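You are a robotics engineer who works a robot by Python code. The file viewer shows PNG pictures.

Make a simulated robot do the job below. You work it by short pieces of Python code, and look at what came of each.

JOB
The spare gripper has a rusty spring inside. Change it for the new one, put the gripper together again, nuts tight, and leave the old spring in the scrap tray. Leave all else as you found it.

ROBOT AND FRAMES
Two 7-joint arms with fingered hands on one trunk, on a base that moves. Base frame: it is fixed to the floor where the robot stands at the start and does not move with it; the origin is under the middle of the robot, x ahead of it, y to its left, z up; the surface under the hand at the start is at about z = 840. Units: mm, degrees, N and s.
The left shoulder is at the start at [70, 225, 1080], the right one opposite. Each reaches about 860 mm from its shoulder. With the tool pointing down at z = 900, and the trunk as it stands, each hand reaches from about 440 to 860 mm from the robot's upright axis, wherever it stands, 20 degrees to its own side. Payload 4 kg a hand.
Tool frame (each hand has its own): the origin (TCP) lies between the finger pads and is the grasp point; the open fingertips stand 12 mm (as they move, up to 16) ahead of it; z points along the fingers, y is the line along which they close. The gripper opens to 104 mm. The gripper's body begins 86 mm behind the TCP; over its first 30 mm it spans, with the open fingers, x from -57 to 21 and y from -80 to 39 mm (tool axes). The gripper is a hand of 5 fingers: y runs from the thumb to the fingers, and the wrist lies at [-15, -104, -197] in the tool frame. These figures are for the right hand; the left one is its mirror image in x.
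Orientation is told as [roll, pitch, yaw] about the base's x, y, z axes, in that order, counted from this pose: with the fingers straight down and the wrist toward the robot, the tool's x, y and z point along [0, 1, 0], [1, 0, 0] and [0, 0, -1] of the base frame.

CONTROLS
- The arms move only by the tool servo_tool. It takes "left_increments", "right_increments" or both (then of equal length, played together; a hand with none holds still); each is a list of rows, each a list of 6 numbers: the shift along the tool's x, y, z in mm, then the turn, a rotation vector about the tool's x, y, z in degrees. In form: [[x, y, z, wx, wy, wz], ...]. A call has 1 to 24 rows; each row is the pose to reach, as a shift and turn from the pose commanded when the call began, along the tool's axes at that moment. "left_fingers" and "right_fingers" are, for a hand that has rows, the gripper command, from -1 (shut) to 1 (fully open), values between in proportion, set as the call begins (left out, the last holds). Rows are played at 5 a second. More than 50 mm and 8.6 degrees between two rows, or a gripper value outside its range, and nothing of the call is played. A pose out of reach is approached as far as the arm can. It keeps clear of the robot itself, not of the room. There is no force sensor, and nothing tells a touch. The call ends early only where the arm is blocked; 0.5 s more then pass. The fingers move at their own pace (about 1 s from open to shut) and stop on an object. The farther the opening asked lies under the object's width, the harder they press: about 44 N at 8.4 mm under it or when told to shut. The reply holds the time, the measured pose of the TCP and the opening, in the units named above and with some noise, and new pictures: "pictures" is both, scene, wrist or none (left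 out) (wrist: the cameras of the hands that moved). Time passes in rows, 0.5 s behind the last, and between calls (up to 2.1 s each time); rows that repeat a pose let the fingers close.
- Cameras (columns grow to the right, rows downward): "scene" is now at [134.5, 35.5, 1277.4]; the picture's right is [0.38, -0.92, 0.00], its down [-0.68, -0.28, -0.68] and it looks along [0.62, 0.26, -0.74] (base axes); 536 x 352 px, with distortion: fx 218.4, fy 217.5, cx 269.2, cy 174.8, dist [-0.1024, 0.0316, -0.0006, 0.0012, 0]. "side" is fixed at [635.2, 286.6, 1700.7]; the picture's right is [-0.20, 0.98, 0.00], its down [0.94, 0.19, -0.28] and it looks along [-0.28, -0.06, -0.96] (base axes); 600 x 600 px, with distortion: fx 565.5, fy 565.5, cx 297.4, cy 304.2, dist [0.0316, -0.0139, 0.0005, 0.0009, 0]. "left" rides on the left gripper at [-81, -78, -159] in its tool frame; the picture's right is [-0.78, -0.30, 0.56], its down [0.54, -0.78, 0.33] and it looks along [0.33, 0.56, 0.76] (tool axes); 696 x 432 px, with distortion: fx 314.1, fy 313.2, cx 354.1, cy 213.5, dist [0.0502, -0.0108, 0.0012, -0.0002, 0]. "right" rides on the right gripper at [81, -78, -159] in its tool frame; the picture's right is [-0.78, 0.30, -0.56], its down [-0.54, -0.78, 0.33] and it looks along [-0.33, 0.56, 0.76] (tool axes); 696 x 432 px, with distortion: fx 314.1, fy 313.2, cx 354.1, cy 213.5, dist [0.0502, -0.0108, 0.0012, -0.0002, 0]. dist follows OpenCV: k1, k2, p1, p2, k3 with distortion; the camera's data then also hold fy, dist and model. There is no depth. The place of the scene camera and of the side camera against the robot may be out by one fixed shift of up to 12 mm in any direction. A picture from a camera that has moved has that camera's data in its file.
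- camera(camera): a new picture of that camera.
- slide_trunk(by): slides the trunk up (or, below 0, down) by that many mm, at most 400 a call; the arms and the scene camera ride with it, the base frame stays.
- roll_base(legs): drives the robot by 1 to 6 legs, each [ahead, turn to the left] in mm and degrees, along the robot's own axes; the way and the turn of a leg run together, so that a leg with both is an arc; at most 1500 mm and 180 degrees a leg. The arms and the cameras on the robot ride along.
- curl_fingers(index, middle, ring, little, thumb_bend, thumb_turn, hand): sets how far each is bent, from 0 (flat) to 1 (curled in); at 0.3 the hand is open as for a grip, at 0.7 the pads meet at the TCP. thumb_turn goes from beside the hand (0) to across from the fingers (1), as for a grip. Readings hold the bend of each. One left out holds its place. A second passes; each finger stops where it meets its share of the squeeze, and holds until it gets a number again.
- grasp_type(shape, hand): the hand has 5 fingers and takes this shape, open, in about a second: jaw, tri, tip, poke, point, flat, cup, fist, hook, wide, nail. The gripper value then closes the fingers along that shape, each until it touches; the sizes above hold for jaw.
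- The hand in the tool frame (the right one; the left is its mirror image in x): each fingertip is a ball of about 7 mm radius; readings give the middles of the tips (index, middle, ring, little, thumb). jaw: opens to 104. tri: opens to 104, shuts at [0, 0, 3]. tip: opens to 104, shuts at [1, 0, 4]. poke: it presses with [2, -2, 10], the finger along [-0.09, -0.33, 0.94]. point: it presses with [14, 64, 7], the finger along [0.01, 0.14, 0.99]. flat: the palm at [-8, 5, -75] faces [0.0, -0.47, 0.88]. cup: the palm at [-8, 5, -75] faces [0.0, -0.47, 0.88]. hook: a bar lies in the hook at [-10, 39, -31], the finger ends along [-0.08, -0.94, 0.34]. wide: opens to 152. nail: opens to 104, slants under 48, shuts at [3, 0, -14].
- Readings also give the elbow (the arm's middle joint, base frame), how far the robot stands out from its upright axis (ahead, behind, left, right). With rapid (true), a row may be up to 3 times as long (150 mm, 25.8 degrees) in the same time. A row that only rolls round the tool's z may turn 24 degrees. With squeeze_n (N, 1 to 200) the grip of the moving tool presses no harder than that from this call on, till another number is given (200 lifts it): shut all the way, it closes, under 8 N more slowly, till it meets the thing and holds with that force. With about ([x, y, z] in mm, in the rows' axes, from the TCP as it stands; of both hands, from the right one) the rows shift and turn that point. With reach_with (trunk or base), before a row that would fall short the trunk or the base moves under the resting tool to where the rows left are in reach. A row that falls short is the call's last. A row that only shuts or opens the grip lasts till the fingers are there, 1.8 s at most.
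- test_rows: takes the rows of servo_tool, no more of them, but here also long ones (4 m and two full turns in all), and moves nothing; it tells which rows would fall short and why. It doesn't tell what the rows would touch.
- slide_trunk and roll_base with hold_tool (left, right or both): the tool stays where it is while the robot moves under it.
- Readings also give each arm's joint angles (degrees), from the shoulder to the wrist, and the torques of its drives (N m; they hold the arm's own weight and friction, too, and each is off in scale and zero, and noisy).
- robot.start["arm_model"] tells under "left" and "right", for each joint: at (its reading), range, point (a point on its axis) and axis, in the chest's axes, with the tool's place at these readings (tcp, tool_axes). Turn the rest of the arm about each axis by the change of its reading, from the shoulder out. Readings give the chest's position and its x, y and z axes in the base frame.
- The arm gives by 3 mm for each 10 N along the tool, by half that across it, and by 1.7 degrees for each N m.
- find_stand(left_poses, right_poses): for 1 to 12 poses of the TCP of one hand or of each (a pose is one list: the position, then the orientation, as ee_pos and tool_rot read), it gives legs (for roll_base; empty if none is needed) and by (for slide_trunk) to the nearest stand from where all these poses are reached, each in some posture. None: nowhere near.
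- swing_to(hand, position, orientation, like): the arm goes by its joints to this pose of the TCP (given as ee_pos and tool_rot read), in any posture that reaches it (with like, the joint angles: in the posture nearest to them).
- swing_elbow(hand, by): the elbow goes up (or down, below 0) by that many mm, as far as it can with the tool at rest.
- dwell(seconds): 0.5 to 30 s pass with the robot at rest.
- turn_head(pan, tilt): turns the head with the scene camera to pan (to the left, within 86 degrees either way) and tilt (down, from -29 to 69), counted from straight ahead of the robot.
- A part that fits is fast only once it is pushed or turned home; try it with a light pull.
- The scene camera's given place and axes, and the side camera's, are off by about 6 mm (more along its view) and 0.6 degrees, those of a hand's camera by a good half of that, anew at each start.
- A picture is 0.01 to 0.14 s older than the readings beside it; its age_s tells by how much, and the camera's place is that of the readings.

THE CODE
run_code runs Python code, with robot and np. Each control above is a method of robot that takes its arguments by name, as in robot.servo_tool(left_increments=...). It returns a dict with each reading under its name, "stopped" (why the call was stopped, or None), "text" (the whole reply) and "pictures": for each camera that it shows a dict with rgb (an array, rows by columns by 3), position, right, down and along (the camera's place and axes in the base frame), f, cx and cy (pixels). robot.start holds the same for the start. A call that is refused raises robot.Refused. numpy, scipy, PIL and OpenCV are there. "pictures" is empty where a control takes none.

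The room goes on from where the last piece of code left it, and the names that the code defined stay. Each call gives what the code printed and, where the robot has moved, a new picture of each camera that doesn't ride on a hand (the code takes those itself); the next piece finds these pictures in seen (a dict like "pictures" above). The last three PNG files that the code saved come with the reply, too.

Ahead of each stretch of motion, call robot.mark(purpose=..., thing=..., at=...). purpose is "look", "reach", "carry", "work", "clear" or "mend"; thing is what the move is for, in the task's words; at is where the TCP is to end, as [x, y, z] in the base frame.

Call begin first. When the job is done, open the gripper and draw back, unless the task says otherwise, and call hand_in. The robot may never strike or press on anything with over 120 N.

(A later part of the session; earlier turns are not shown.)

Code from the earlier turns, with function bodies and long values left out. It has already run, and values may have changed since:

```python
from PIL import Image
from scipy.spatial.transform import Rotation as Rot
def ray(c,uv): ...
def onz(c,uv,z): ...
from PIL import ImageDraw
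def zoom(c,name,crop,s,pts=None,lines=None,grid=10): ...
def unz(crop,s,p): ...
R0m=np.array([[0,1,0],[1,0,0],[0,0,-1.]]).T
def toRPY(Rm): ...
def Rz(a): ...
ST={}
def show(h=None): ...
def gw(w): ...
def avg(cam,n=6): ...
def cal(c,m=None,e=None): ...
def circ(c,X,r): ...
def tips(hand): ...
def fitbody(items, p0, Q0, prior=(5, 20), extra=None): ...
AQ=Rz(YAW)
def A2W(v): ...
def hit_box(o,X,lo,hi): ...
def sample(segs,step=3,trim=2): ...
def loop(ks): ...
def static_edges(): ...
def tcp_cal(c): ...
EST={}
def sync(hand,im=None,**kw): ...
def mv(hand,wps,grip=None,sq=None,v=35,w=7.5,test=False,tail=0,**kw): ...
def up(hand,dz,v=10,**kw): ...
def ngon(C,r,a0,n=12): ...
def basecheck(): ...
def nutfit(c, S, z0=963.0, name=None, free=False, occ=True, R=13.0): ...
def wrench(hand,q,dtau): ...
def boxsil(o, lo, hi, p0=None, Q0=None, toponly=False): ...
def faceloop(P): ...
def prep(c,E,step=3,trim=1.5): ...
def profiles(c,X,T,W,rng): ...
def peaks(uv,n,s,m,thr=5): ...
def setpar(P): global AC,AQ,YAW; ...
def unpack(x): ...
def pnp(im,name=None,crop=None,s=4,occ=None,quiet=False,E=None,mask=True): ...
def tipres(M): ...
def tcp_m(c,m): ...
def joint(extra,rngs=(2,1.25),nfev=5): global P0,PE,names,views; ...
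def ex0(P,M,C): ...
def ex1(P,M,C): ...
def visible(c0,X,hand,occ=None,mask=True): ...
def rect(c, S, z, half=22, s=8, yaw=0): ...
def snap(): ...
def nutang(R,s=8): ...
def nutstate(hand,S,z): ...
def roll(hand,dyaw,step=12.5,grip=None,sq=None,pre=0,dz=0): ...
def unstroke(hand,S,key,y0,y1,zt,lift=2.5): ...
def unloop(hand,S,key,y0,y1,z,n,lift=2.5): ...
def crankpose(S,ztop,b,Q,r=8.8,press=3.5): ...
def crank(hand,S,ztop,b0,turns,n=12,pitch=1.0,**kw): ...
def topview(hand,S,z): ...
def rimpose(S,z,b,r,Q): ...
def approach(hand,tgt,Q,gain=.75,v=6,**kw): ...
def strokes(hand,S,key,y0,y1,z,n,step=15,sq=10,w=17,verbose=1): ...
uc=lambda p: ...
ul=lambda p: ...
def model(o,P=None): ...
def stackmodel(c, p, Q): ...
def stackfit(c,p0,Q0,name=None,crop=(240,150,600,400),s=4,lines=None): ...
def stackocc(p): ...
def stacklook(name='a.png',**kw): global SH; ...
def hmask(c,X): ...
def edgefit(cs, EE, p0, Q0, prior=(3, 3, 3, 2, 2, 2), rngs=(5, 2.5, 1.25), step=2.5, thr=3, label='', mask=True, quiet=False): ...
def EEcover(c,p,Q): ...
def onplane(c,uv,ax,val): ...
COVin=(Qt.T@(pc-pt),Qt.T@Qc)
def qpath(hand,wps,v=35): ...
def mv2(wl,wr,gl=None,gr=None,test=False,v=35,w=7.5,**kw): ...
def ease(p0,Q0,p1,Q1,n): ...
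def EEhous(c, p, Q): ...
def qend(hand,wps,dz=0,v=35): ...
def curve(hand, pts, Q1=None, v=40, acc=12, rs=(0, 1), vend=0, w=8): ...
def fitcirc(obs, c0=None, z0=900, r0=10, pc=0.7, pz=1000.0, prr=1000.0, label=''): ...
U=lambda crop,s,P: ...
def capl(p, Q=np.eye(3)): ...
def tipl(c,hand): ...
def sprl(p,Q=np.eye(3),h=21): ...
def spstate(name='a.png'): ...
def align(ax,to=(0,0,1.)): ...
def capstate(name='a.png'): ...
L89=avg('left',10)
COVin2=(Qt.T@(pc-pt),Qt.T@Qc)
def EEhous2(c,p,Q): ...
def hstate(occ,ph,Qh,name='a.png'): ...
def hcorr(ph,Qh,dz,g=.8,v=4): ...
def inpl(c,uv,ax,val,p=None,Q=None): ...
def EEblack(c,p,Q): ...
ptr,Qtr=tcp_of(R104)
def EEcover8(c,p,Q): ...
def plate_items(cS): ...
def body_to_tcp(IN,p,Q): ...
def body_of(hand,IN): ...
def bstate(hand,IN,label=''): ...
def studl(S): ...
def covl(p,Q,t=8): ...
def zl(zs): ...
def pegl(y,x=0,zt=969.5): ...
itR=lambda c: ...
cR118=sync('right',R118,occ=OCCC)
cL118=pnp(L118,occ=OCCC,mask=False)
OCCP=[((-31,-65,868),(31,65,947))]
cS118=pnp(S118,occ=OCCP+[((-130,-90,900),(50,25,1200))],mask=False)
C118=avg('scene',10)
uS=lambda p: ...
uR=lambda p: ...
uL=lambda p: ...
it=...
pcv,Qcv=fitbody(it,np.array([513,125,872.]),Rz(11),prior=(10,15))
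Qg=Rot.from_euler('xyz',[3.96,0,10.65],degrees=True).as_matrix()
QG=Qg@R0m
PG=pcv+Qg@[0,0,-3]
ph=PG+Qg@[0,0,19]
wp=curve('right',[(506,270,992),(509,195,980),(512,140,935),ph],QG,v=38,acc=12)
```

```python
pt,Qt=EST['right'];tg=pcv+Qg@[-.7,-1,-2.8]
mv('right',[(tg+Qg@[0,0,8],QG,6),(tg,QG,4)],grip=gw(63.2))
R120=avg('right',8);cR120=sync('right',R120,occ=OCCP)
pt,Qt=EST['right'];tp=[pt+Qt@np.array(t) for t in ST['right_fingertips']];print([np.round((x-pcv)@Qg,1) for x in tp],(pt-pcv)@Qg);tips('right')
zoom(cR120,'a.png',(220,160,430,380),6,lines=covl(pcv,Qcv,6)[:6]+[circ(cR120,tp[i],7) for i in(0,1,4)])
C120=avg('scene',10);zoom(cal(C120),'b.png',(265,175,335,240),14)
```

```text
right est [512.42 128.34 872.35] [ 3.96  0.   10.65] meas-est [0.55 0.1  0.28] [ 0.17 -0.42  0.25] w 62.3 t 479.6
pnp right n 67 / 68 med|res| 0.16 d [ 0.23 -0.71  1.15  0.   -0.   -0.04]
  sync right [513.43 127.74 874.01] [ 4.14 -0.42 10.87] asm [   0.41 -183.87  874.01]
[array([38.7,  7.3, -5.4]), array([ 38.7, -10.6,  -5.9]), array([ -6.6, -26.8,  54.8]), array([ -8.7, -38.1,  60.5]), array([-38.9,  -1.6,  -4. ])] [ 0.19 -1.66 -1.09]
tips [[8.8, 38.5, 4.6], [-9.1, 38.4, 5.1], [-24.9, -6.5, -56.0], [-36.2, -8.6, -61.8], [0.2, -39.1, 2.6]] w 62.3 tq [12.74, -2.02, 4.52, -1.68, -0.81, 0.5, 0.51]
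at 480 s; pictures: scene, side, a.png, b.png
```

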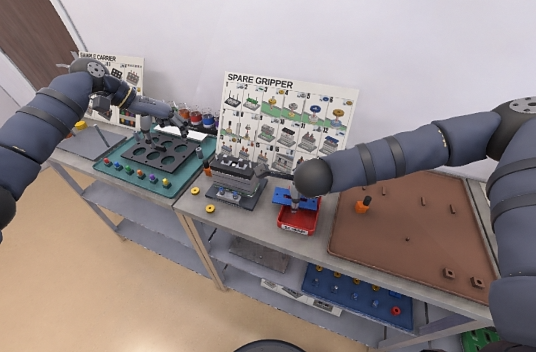

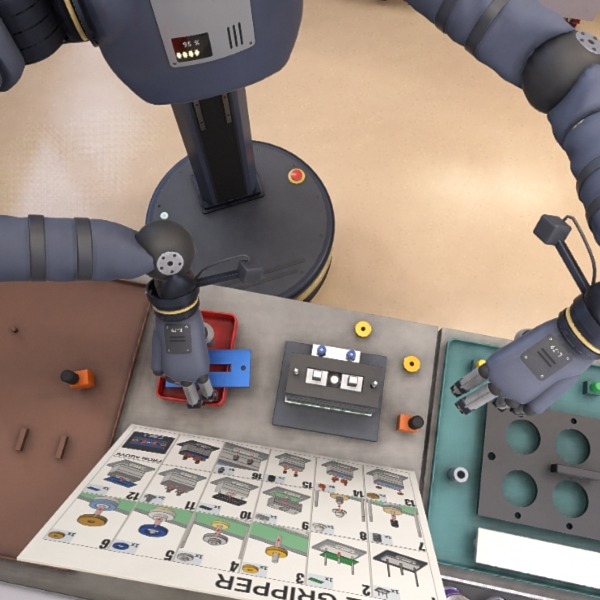

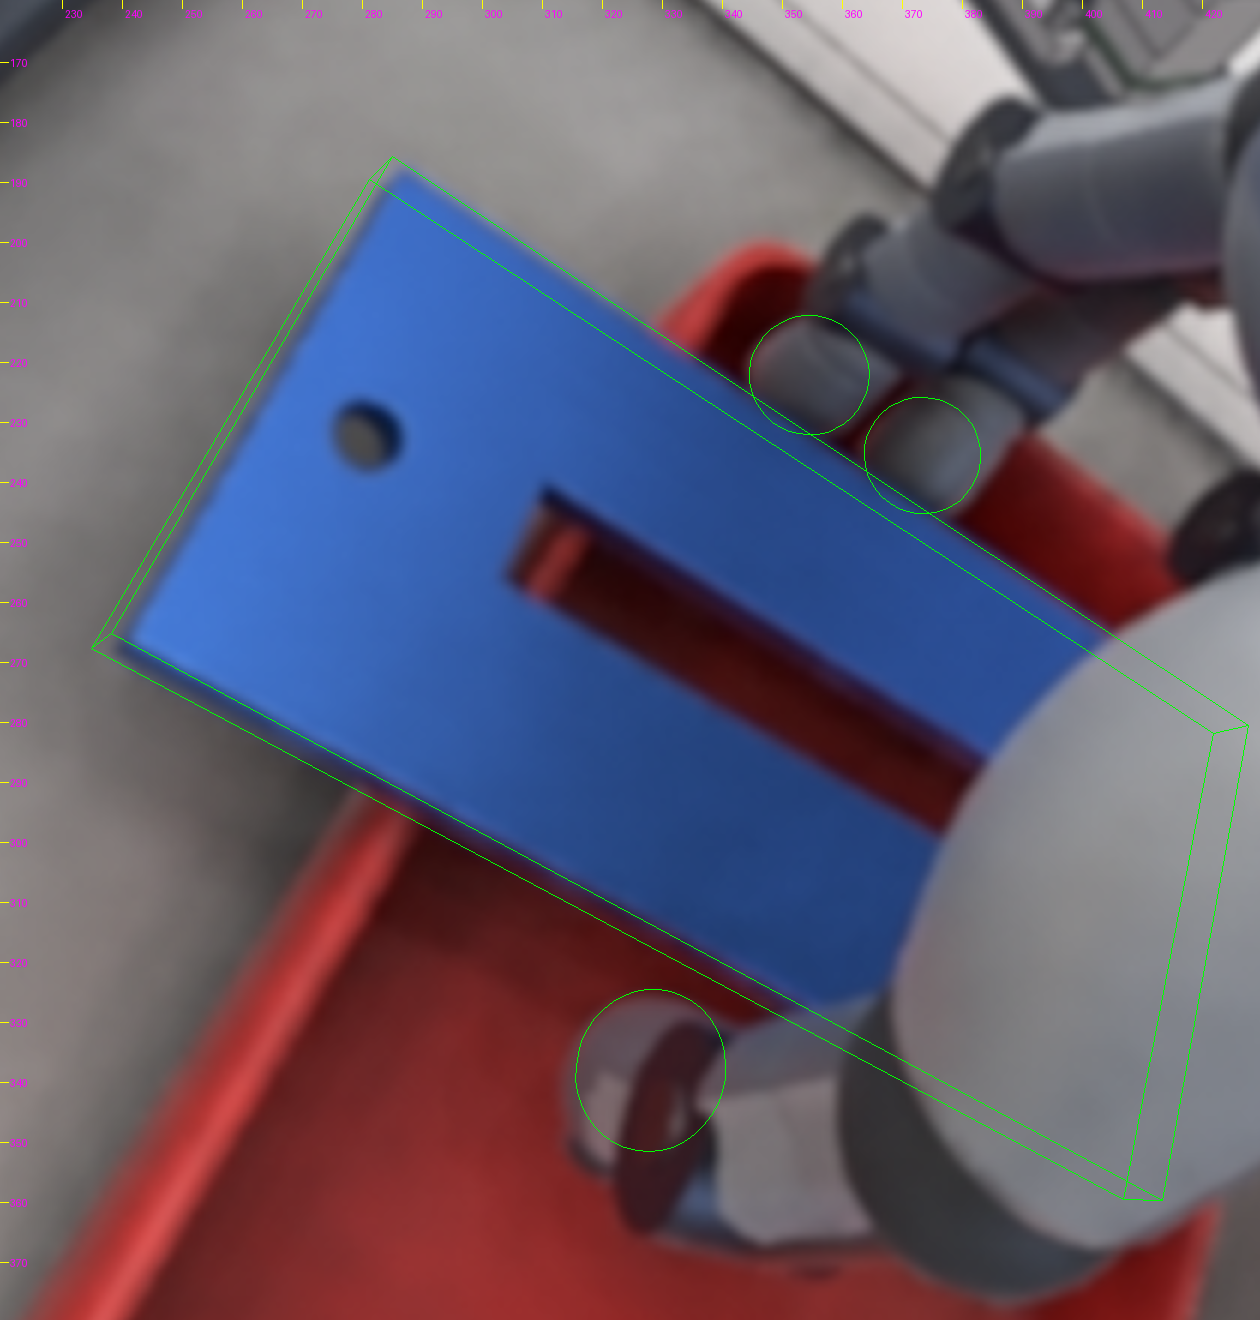

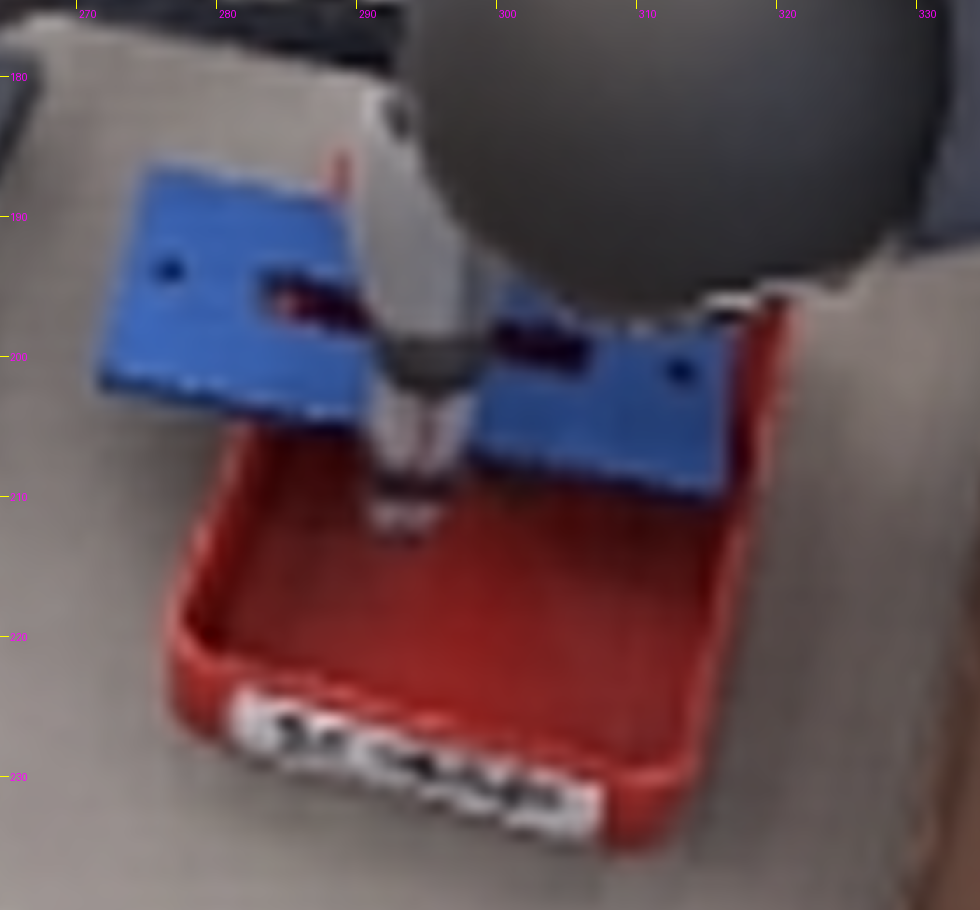

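```python
pt,Qt=EST['right'];tg=pt+Qg@[-.3,0,-2.6]
mv('right',[(tg,Qt,3)],grip=gw(44),sq=9,tail=4);tips('right')
R121=avg('right',6);cR121=sync('right',R121,occ=OCCP)
robot.mark(purpose='carry',thing='blue cover',at=[507,311.5,952])
pt,Qt=EST['right']
mv('right',[(pt+[0,0,5],Qt,2.5),(pt+[0,0,16],Qt,4)]);tips('right')
R122=avg('right',8);cR122=sync('right',R122,occ=OCCP)
zoom(cR121,'a.png',(220,160,430,380),4);zoom(cR122,'b.png',(220,160,430,380),6)
```

```text
right est [513.1  127.86 871.42] [ 4.14 -0.42 10.87] meas-est [-0.13  0.07 -2.23] [-0.1   0.14 -0.02] w 41.3 t 481.1
tips [[8.7, 28.4, 3.8], [-9.2, 23.2, 3.6], [-25.2, -6.3, -62.3], [-36.3, -7.0, -67.0], [-0.7, -28.9, 2.1]] w 41.3 tq [13.99, -1.84, 5.64, -1.42, -0.87, 0.25, 0.56]
pnp right n 67 / 68 med|res| 0.18 d [ 1.85  0.19  0.94  0.01 -0.01 -0.04]
  sync right [513.27 127.72 870.52] [ 4.05 -0.29 10.81] asm [   0.25 -183.88  870.52]
right est [513.27 127.72 886.52] [ 4.05 -0.29 10.81] meas-est [-0.24  1.08 -1.28] [ 0.12 -0.09  0.13] w 43.7 t 482.5
tips [[8.7, 28.4, 3.8], [-8.5, 28.3, 2.7], [-25.2, -7.2, -56.6], [-35.7, -6.9, -64.2], [-0.3, -30.9, 3.1]] w 43.7 tq [14.25, -1.69, 5.57, -1.81, -0.87, 0.34, 0.4]
pnp right n 72 / 74 med|res| 0.15 d [ 1.46 -0.75  0.37  0.   -0.   -0.05]
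  sync right [513.57 128.28 886.55] [ 4.16 -0.38 10.89] asm [   0.57 -183.33  886.55]
at 483 s; pictures: scene, side, a.png, b.png
```

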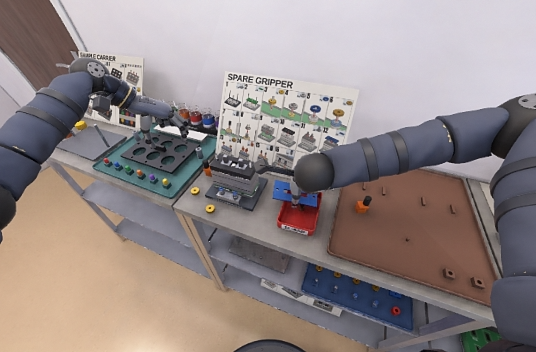

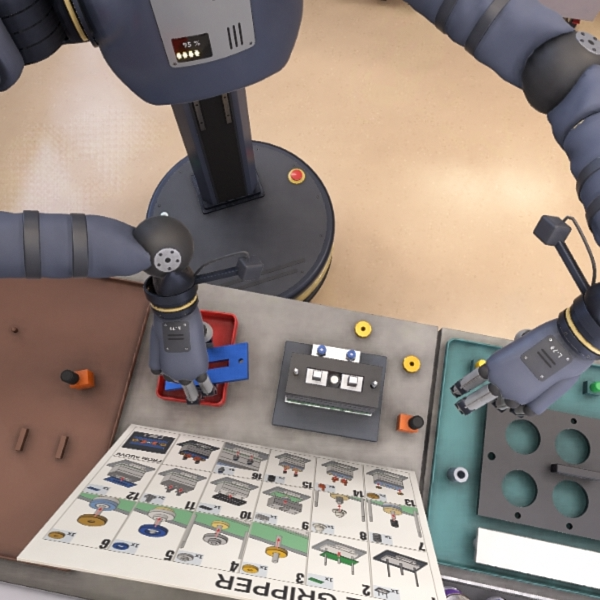

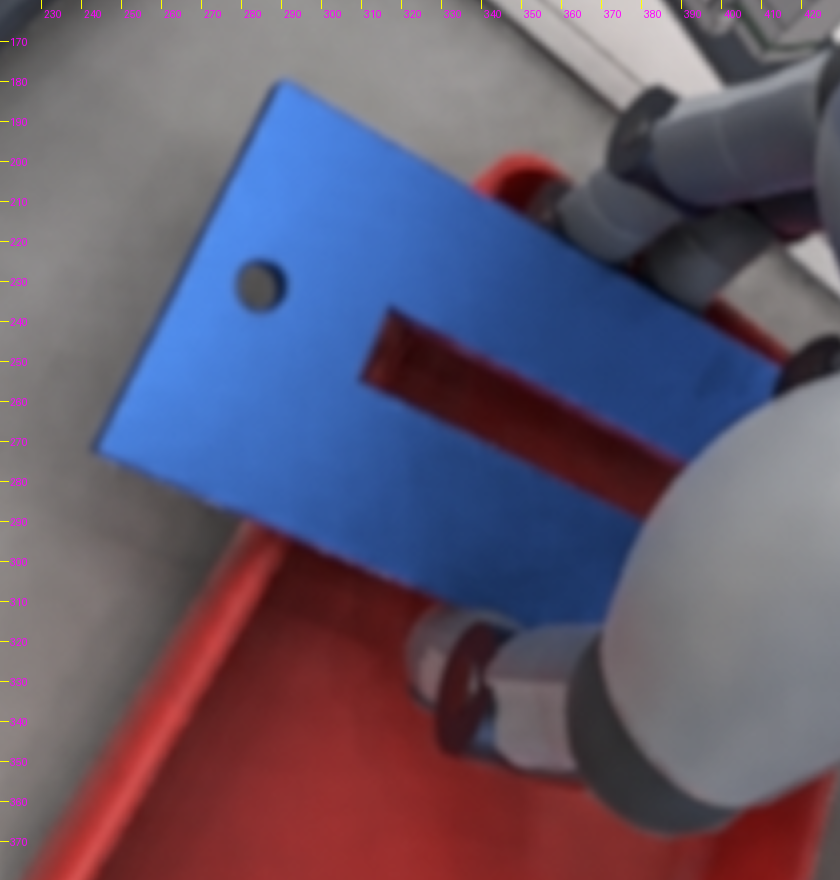

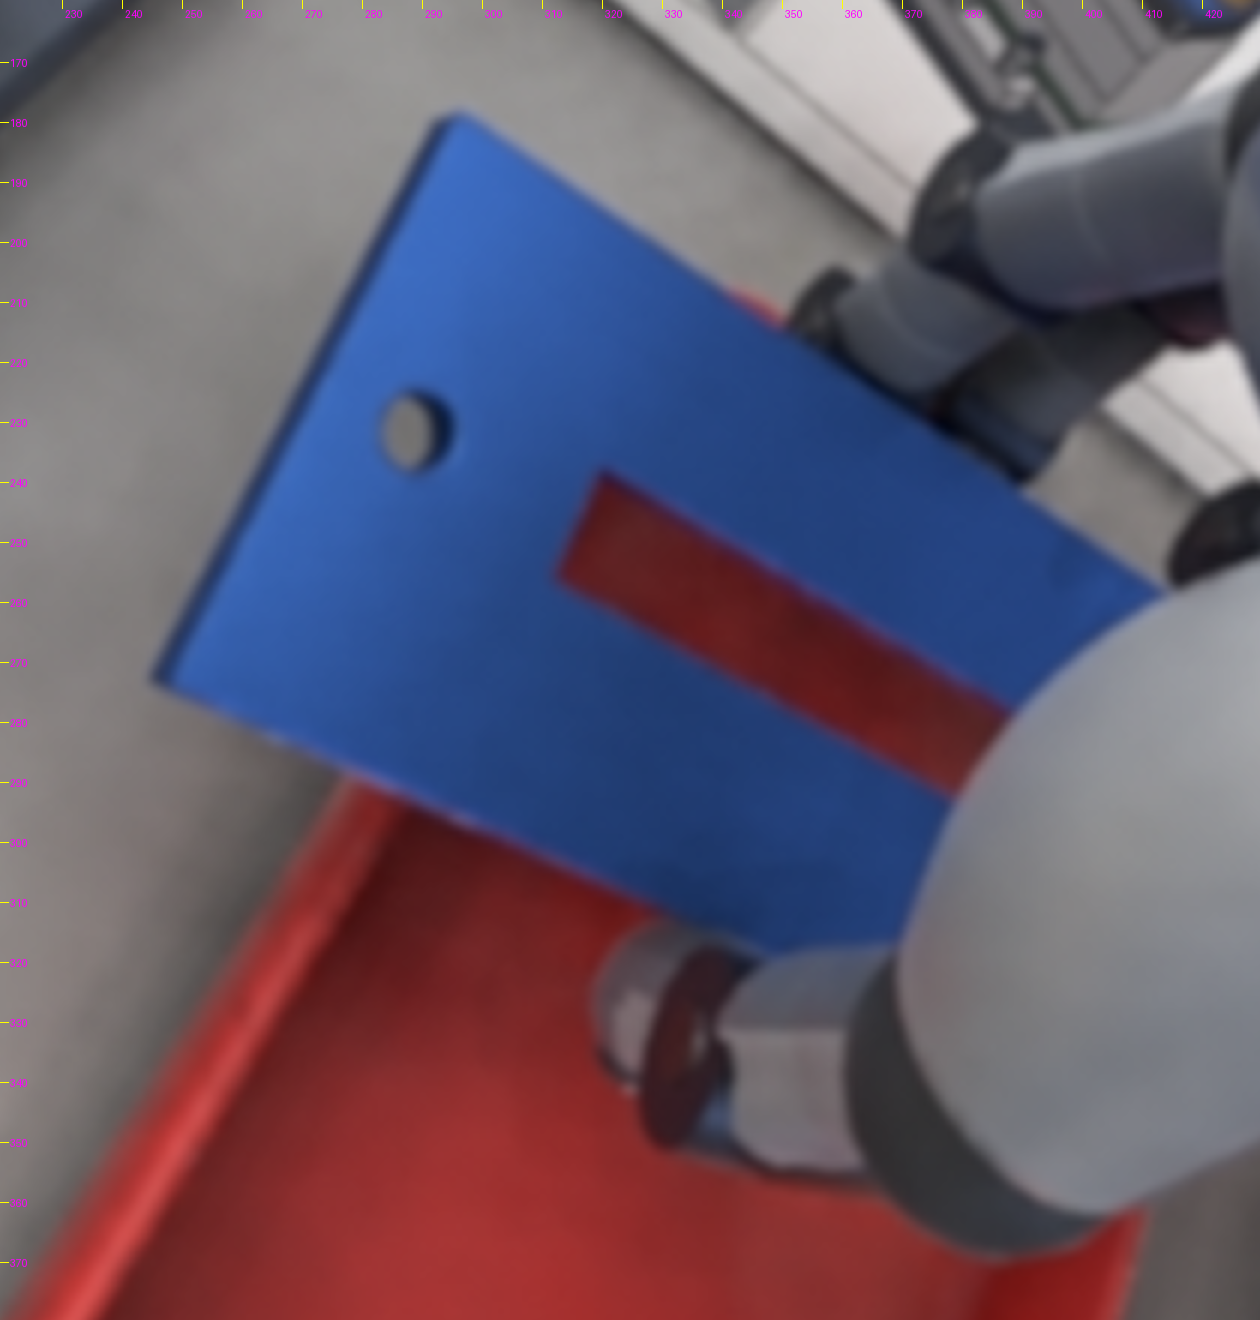

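```python
S122=avg('side',8);cS122=pnp(S122,occ=OCCP,mask=False);L122=avg('left',8);cL122=pnp(L122,occ=OCCP,mask=False);C122=avg('scene',10)
zoom(cS122,'a.png',(150,320,265,410),11);zoom(cal(C122),'b.png',(262,165,335,225),16);zoom(cL122,'c.png',(460,-2,580,50),11)
```

```text
pnp side n 146 / 169 med|res| 0.13 d [-0.06 -0.01 -0.36 -0.    0.   -0.  ]
pnp left n 141 / 148 med|res| 0.11 d [-0.64 -1.26 -0.07 -0.02  0.02 -0.  ]
at 483 s; pictures: a.png, b.png, c.png
```

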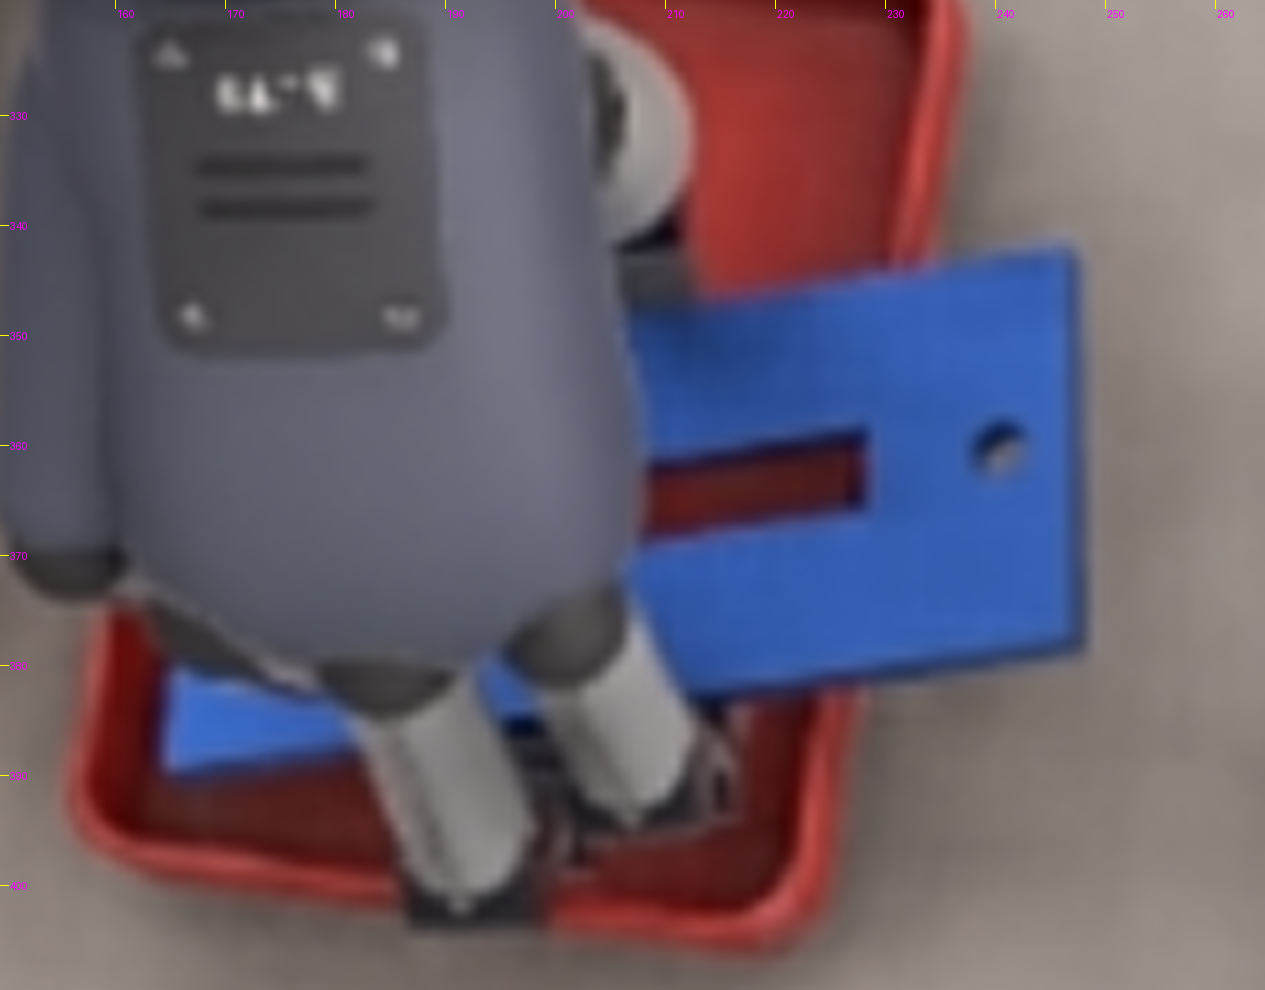

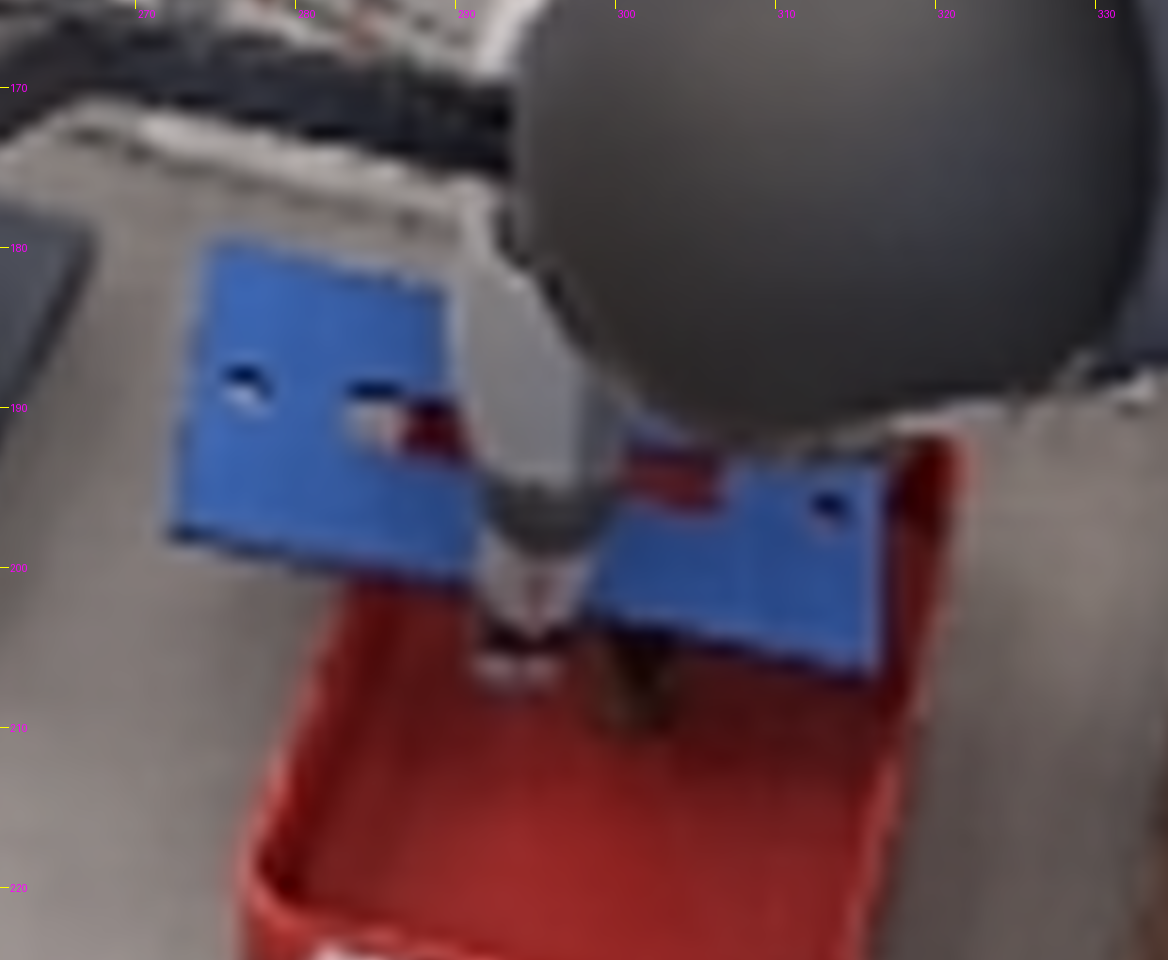

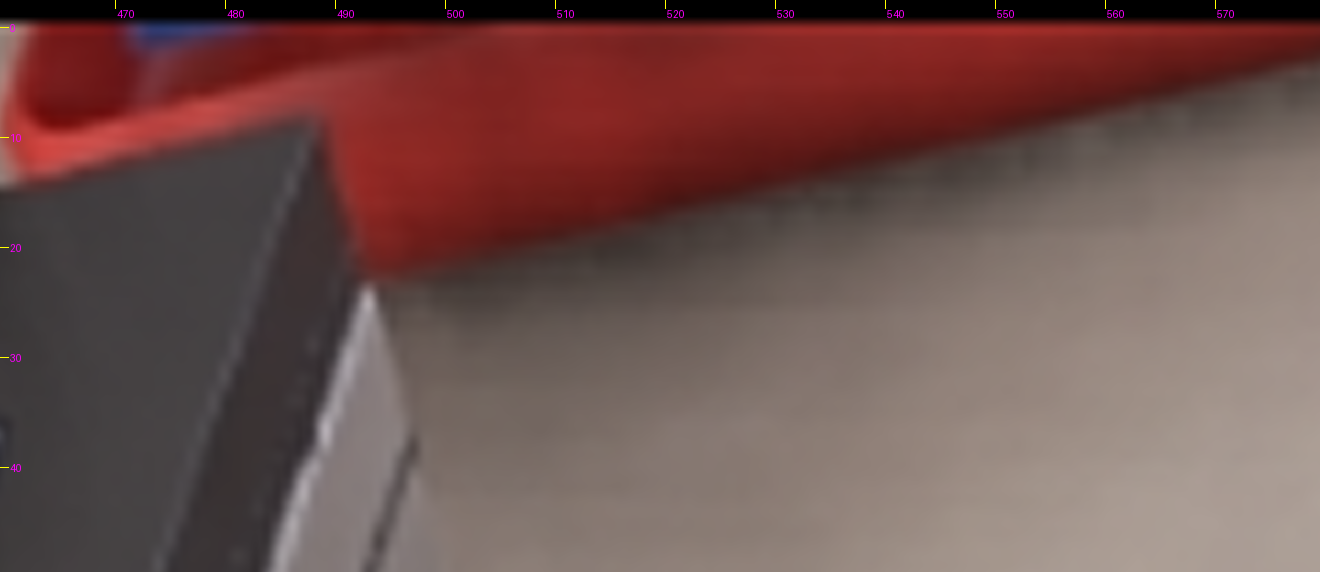

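```python
uS=lambda p:unz((150,320,265,410),11,p);uR=lambda p:unz((220,160,430,380),6,p)
it=[(cS122,'p',m,uS(u),.35) for m,u in(((-28,62,0),(1075,244)),((28,62,0),(1085,632)),((28,-62,0),(161,772)),((0,52,0),(1000,448)),((-5.5,33.5,0),(868,426)))]
it+=[(cR122,'p',m,uR(u),.5) for m,u in(((28,62,0),(460,106)),((-28,62,0),(170,686)),((0,52,0),(419,431)),((5.5,33.5,0),(604,466)),((-5.5,33.5,0),(555,578)))]+[(cR122,'l',[(28,62,0),(28,-62,0)],uR((1165,593)),.4),(cR122,'l',[(-28,62,0),(-28,-62,0)],uR((640,908)),.4)]
pt,Qt=EST['right']
pc_,Qc_=fitbody(it,pt+[0,0,8],Qg,prior=(10,20));print(pc_,Rot.from_matrix(Qc_).as_euler('xyz',degrees=True))
Qh_=Qt@R0m.T
print('in hand (x ahead,y left,z up)',(pc_-pt)@Qh_,Rot.from_matrix(Qh_.T@Qc_).as_euler('xyz',degrees=True))
for v in((28,9,0),(28,9,-6),(28,-9,0),(28,-9,-6),(-28,0,0),(-28,0,-6)): print(v,np.round((pc_+Qc_@v-pt)@Qh_,1))
print(ST['right_fingertips'],ST['right_bend'])
# side view of the finger profile: the left camera saw the right hand from the side
zoom(cL118,'a.png',(330,-2,500,100),8)
```

```text
res [-2.4 -1.8 -4.   1.1 -0.3  0.1 -1.6 -0.9 -2.5  0.2 -1.  -0.9 -2.7 -0.4 -0.9 -0.6 -0.8  1.2  0.1 -0.3 -0.4  2. ] sd [0.19 0.14 0.41 0.47 0.69 0.16]
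[513.77 128.91 895.49] [ 13.6  -12.63  14.29]
in hand (x ahead,y left,z up) [0.38 1.23 8.88] [  9.38 -11.96   4.28]
(28, 9, 0) [26.7 12.1 16.1]
(28, 9, -6) [27.9 13.2 10.3]
(28, -9, 0) [28.7 -5.6 13.2]
(28, -9, -6) [29.8 -4.5  7.5]
(-28, 0, 0) [-26.9  -0.8   3.1]
(-28, 0, -6) [-25.8   0.3  -2.7]
[[8.7, 28.4, 3.8], [-8.5, 28.3, 2.7], [-25.2, -7.2, -56.6], [-35.7, -6.9, -64.2], [-0.3, -30.9, 3.1]] [0.53, 0.54, 0.96, 0.98, 0.52, 1.0]
at 483 s; pictures: a.png
```

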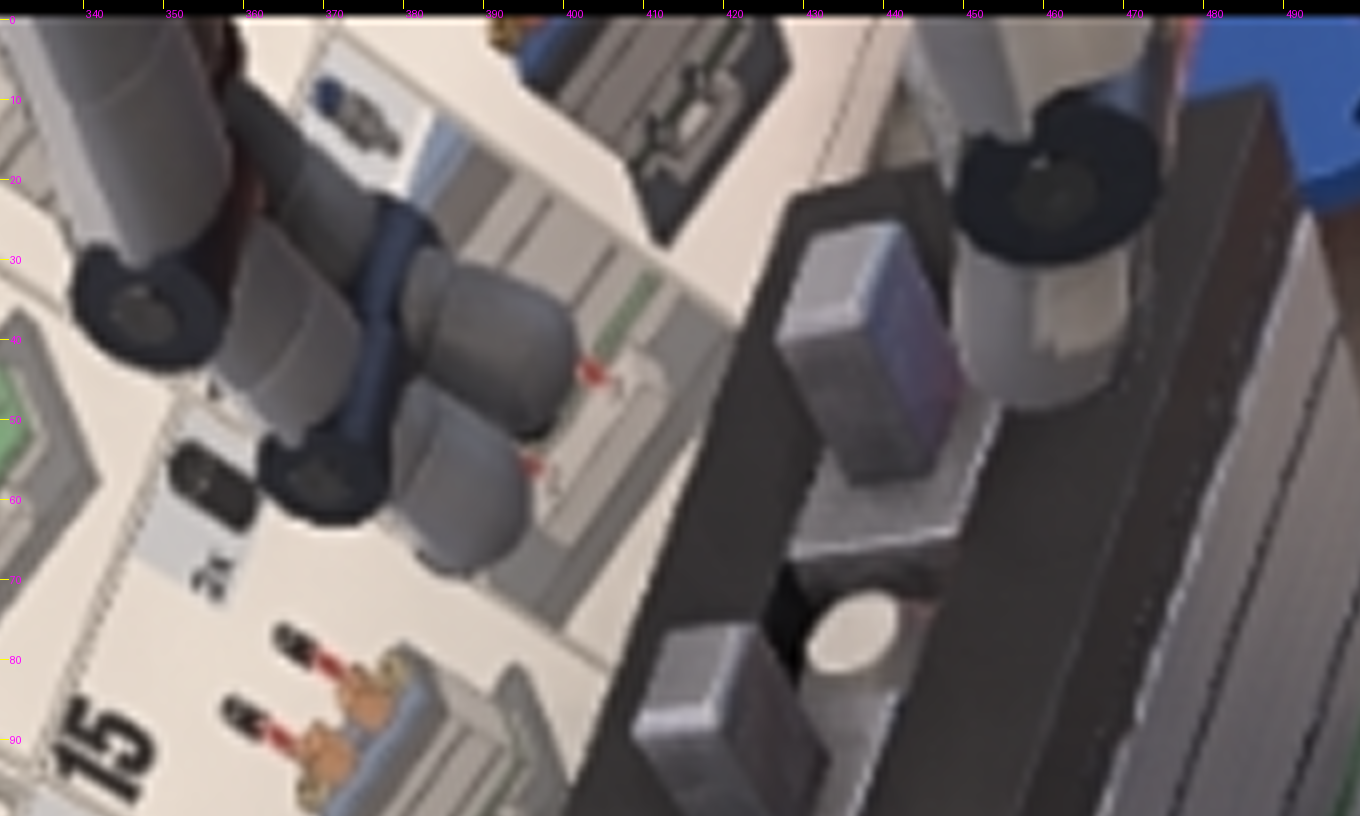

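```python
def sheet(names,crop,s,fn,cols=4):
    w=int((crop[2]-crop[0])*s);h=int((crop[3]-crop[1])*s);rows=(len(names)+cols-1)//cols
    W=Image.new('RGB',(w*cols,h*rows))
    for i,n in enumerate(names):
        im=globals()[n];a=zoom(im,None,crop,s,grid=20);ImageDraw.Draw(a).text((w//2,h-14),n+' '+str(im.get('time_s','')),fill=(255,255,0));W.paste(a,((i%cols)*w,(i//cols)*h))
    W.save(fn)
sheet(['L54','L55','L56','L58','L60','L62','L64','L67','L70','L76','L83','L88'],(300,160,500,350),2,'a.png')
sheet(['L89','L90','L91','L92','L101','L102','L103','L105'],(300,160,500,350),2,'b.png')
print(L89.keys())
```

```text
dict_keys(['position', 'right', 'down', 'along', 'f', 'cx', 'cy', 'fy', 'dist', 'model', 'age_s', 'rgb', 'psd', 'cam'])
at 483 s; pictures: a.png, b.png
```

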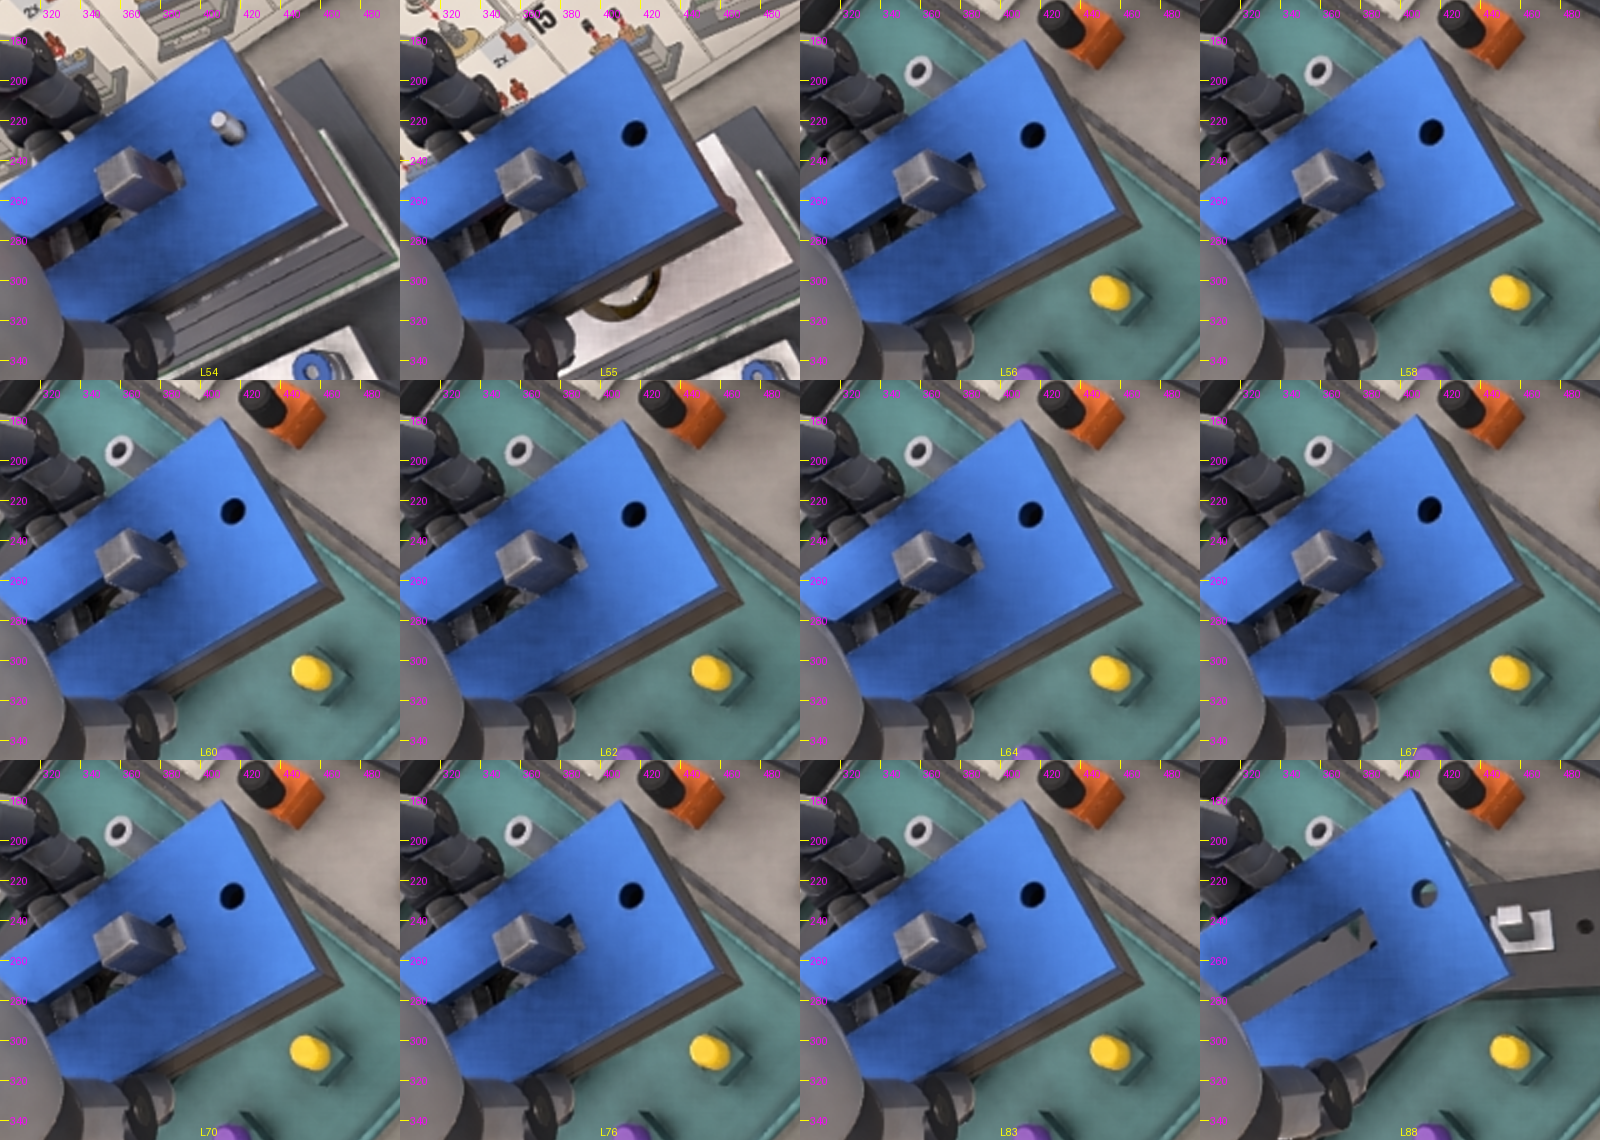

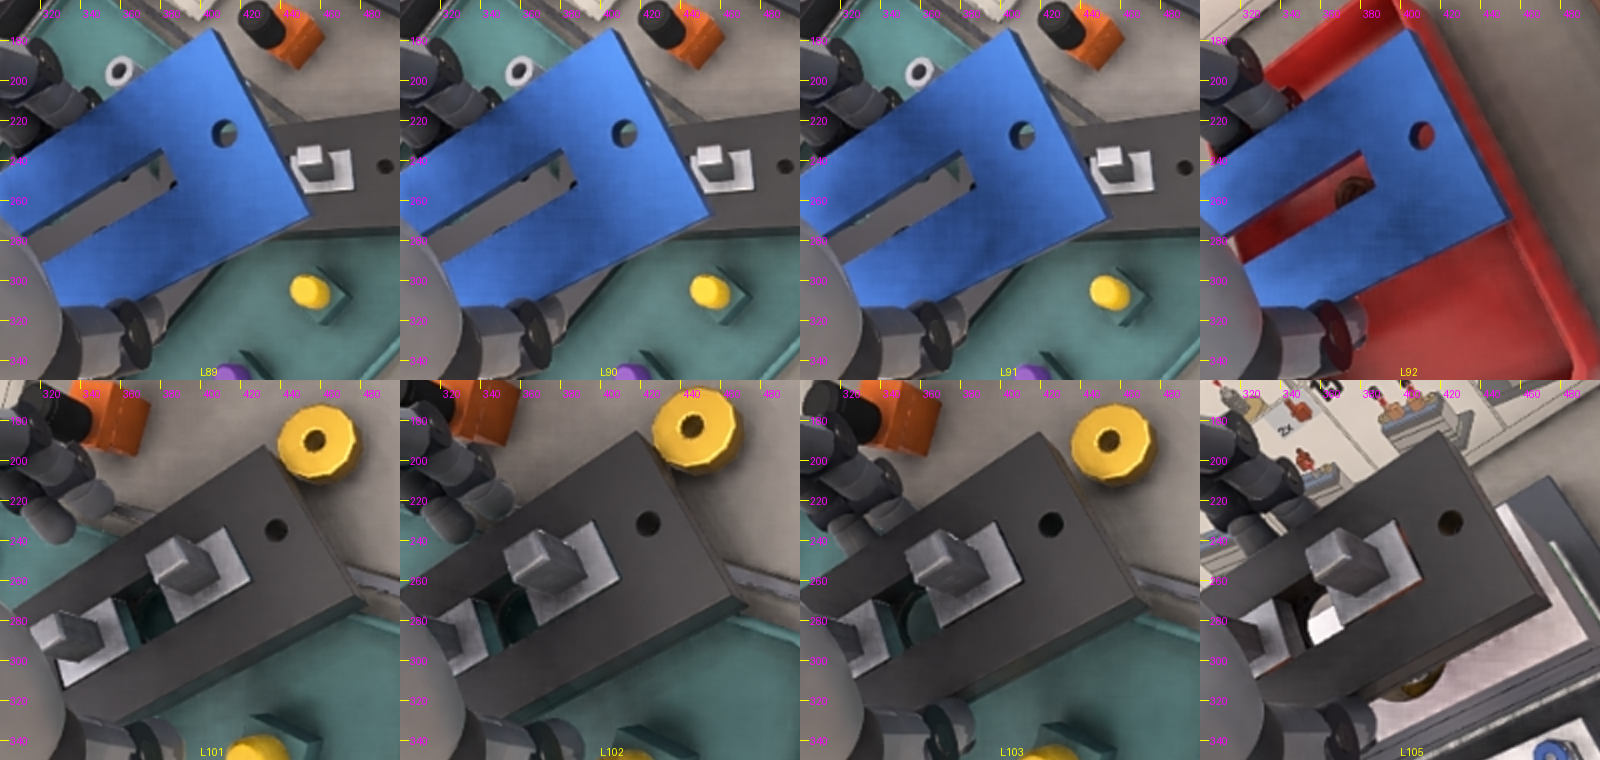

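```python
CVin=(Qt.T@(pc_-pt),Qt.T@Qc_)
pA,QA=body_to_tcp(CVin,A2W((.3,0,978)),AQ);print(pA,toRPY(QA))
p1,Q1=body_to_tcp(CVin,np.array([511,124,900.]),Rz(7))
print(p1,toRPY(Q1))
wp=[(pt+[0,0,2],Qt,1)]+ease(pt+[0,0,2],Qt,p1,Q1,7)
mv('right',wp,test=True);print(qend('right',wp))
wp2=wp+[((510,160,985),QA),(pA+[0,0,10],QA),(pA,QA),(pA-[0,0,15],QA)]
mv('right',wp2,test=True);print(qend('right',wp2))
print([j['range'] for j in robot.start['arm_model']['right']['joints']] if 'joints' in robot.start['arm_model']['right'] else robot.start['arm_model']['right'].keys())
```

```text
[504.61 308.83 969.72] [-10.43  11.06  -4.25]
[509.03 121.16 891.72] [-10.43  11.06   0.72]
9 every row is in reach
right fingertips at the last pose, as now bent (base frame): [[535.0, 131.0, 879.0], [536.0, 113.0, 883.0], [514.0, 108.0, 951.0], [516.0, 99.0, 959.0], [478.0, 122.0, 893.0]]
(array([ 105.,   30., -115.,  108., -106.,   85.,  -76.]), array([0.]))
19 every row is in reach
right fingertips at the last pose, as now bent (base frame): [[532.0, 316.0, 942.0], [531.0, 299.0, 946.0], [509.0, 296.0, 1014.0], [510.0, 286.0, 1022.0], [474.0, 312.0, 956.0]]
(array([ 104.,   -2., -108.,   64.,  -95.,   92.,  -86.]), array([0.]))
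dict_keys(['at', 'range', 'point', 'axis', 'slides', 'tcp', 'tool_axes'])
at 483 s; pictures: scene, side
```

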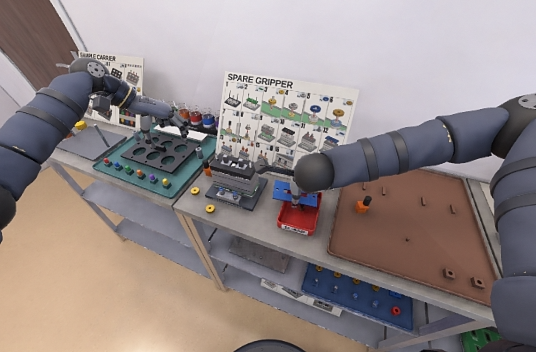

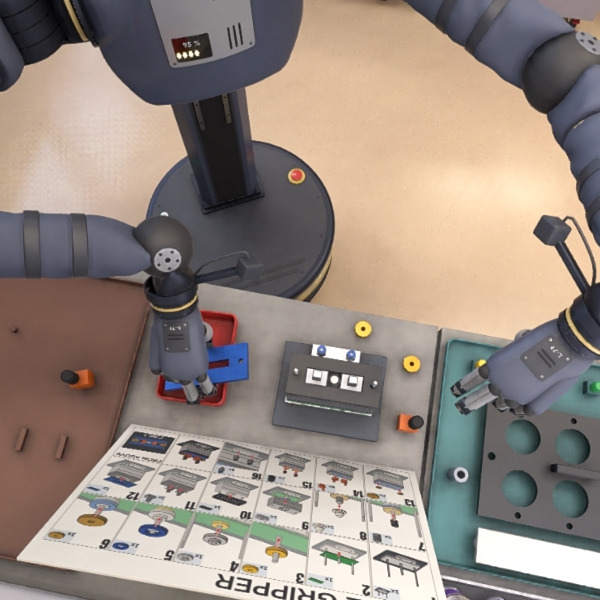

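```python
p18,Q18=tcp_cal(cR118);u=lambda p:unz((330,-2,500,100),8,p)
def tool_pt(c,uv,p,Q,x):
    d=ray(c,uv);n=Q[:,0];t=((p+n*x-c['position'])@n)/(d@n);return (c['position']+d*t-p)@Q
for nm,uv,x in(('idx PIP',(147,313),17),('idx DIP',(322,474),16),('idx ball',(468,515),8.7),('mid ball',(512,372),-9),('th IP',(1057,193),9),('th ball',(1035,340),0)):
    print(nm,tool_pt(cL118,u(uv),p18,Q18,x).round(1))
# the left hand seen by its own camera at different openings, and the right
W=Image.new('RGB',(1500,900))
for i,n in enumerate(['R113','R115','R117','R118']):
    W.paste(zoom(globals()[n],None,(295,165,420,390),3),(i*375,0))
W.save('a.png')
print(robot.start['arm_model']['right']['range'])
```

```text
idx PIP [ 17.   40.8 -33.5]
idx DIP [16.  35.4 -9.6]
idx ball [ 8.7 29.4  6.6]
mid ball [-9.  30.5  6.5]
th IP [  9.  -41.5 -17.5]
th ball [ -0.  -30.    5.9]
[[-66.0, 170.0], [-23.0, 147.0], [-147.0, 147.0], [2.0, 144.0], [-164.0, 164.0], [-115.0, 115.0], [-172.0, 172.0]]
at 483 s; pictures: a.png
```

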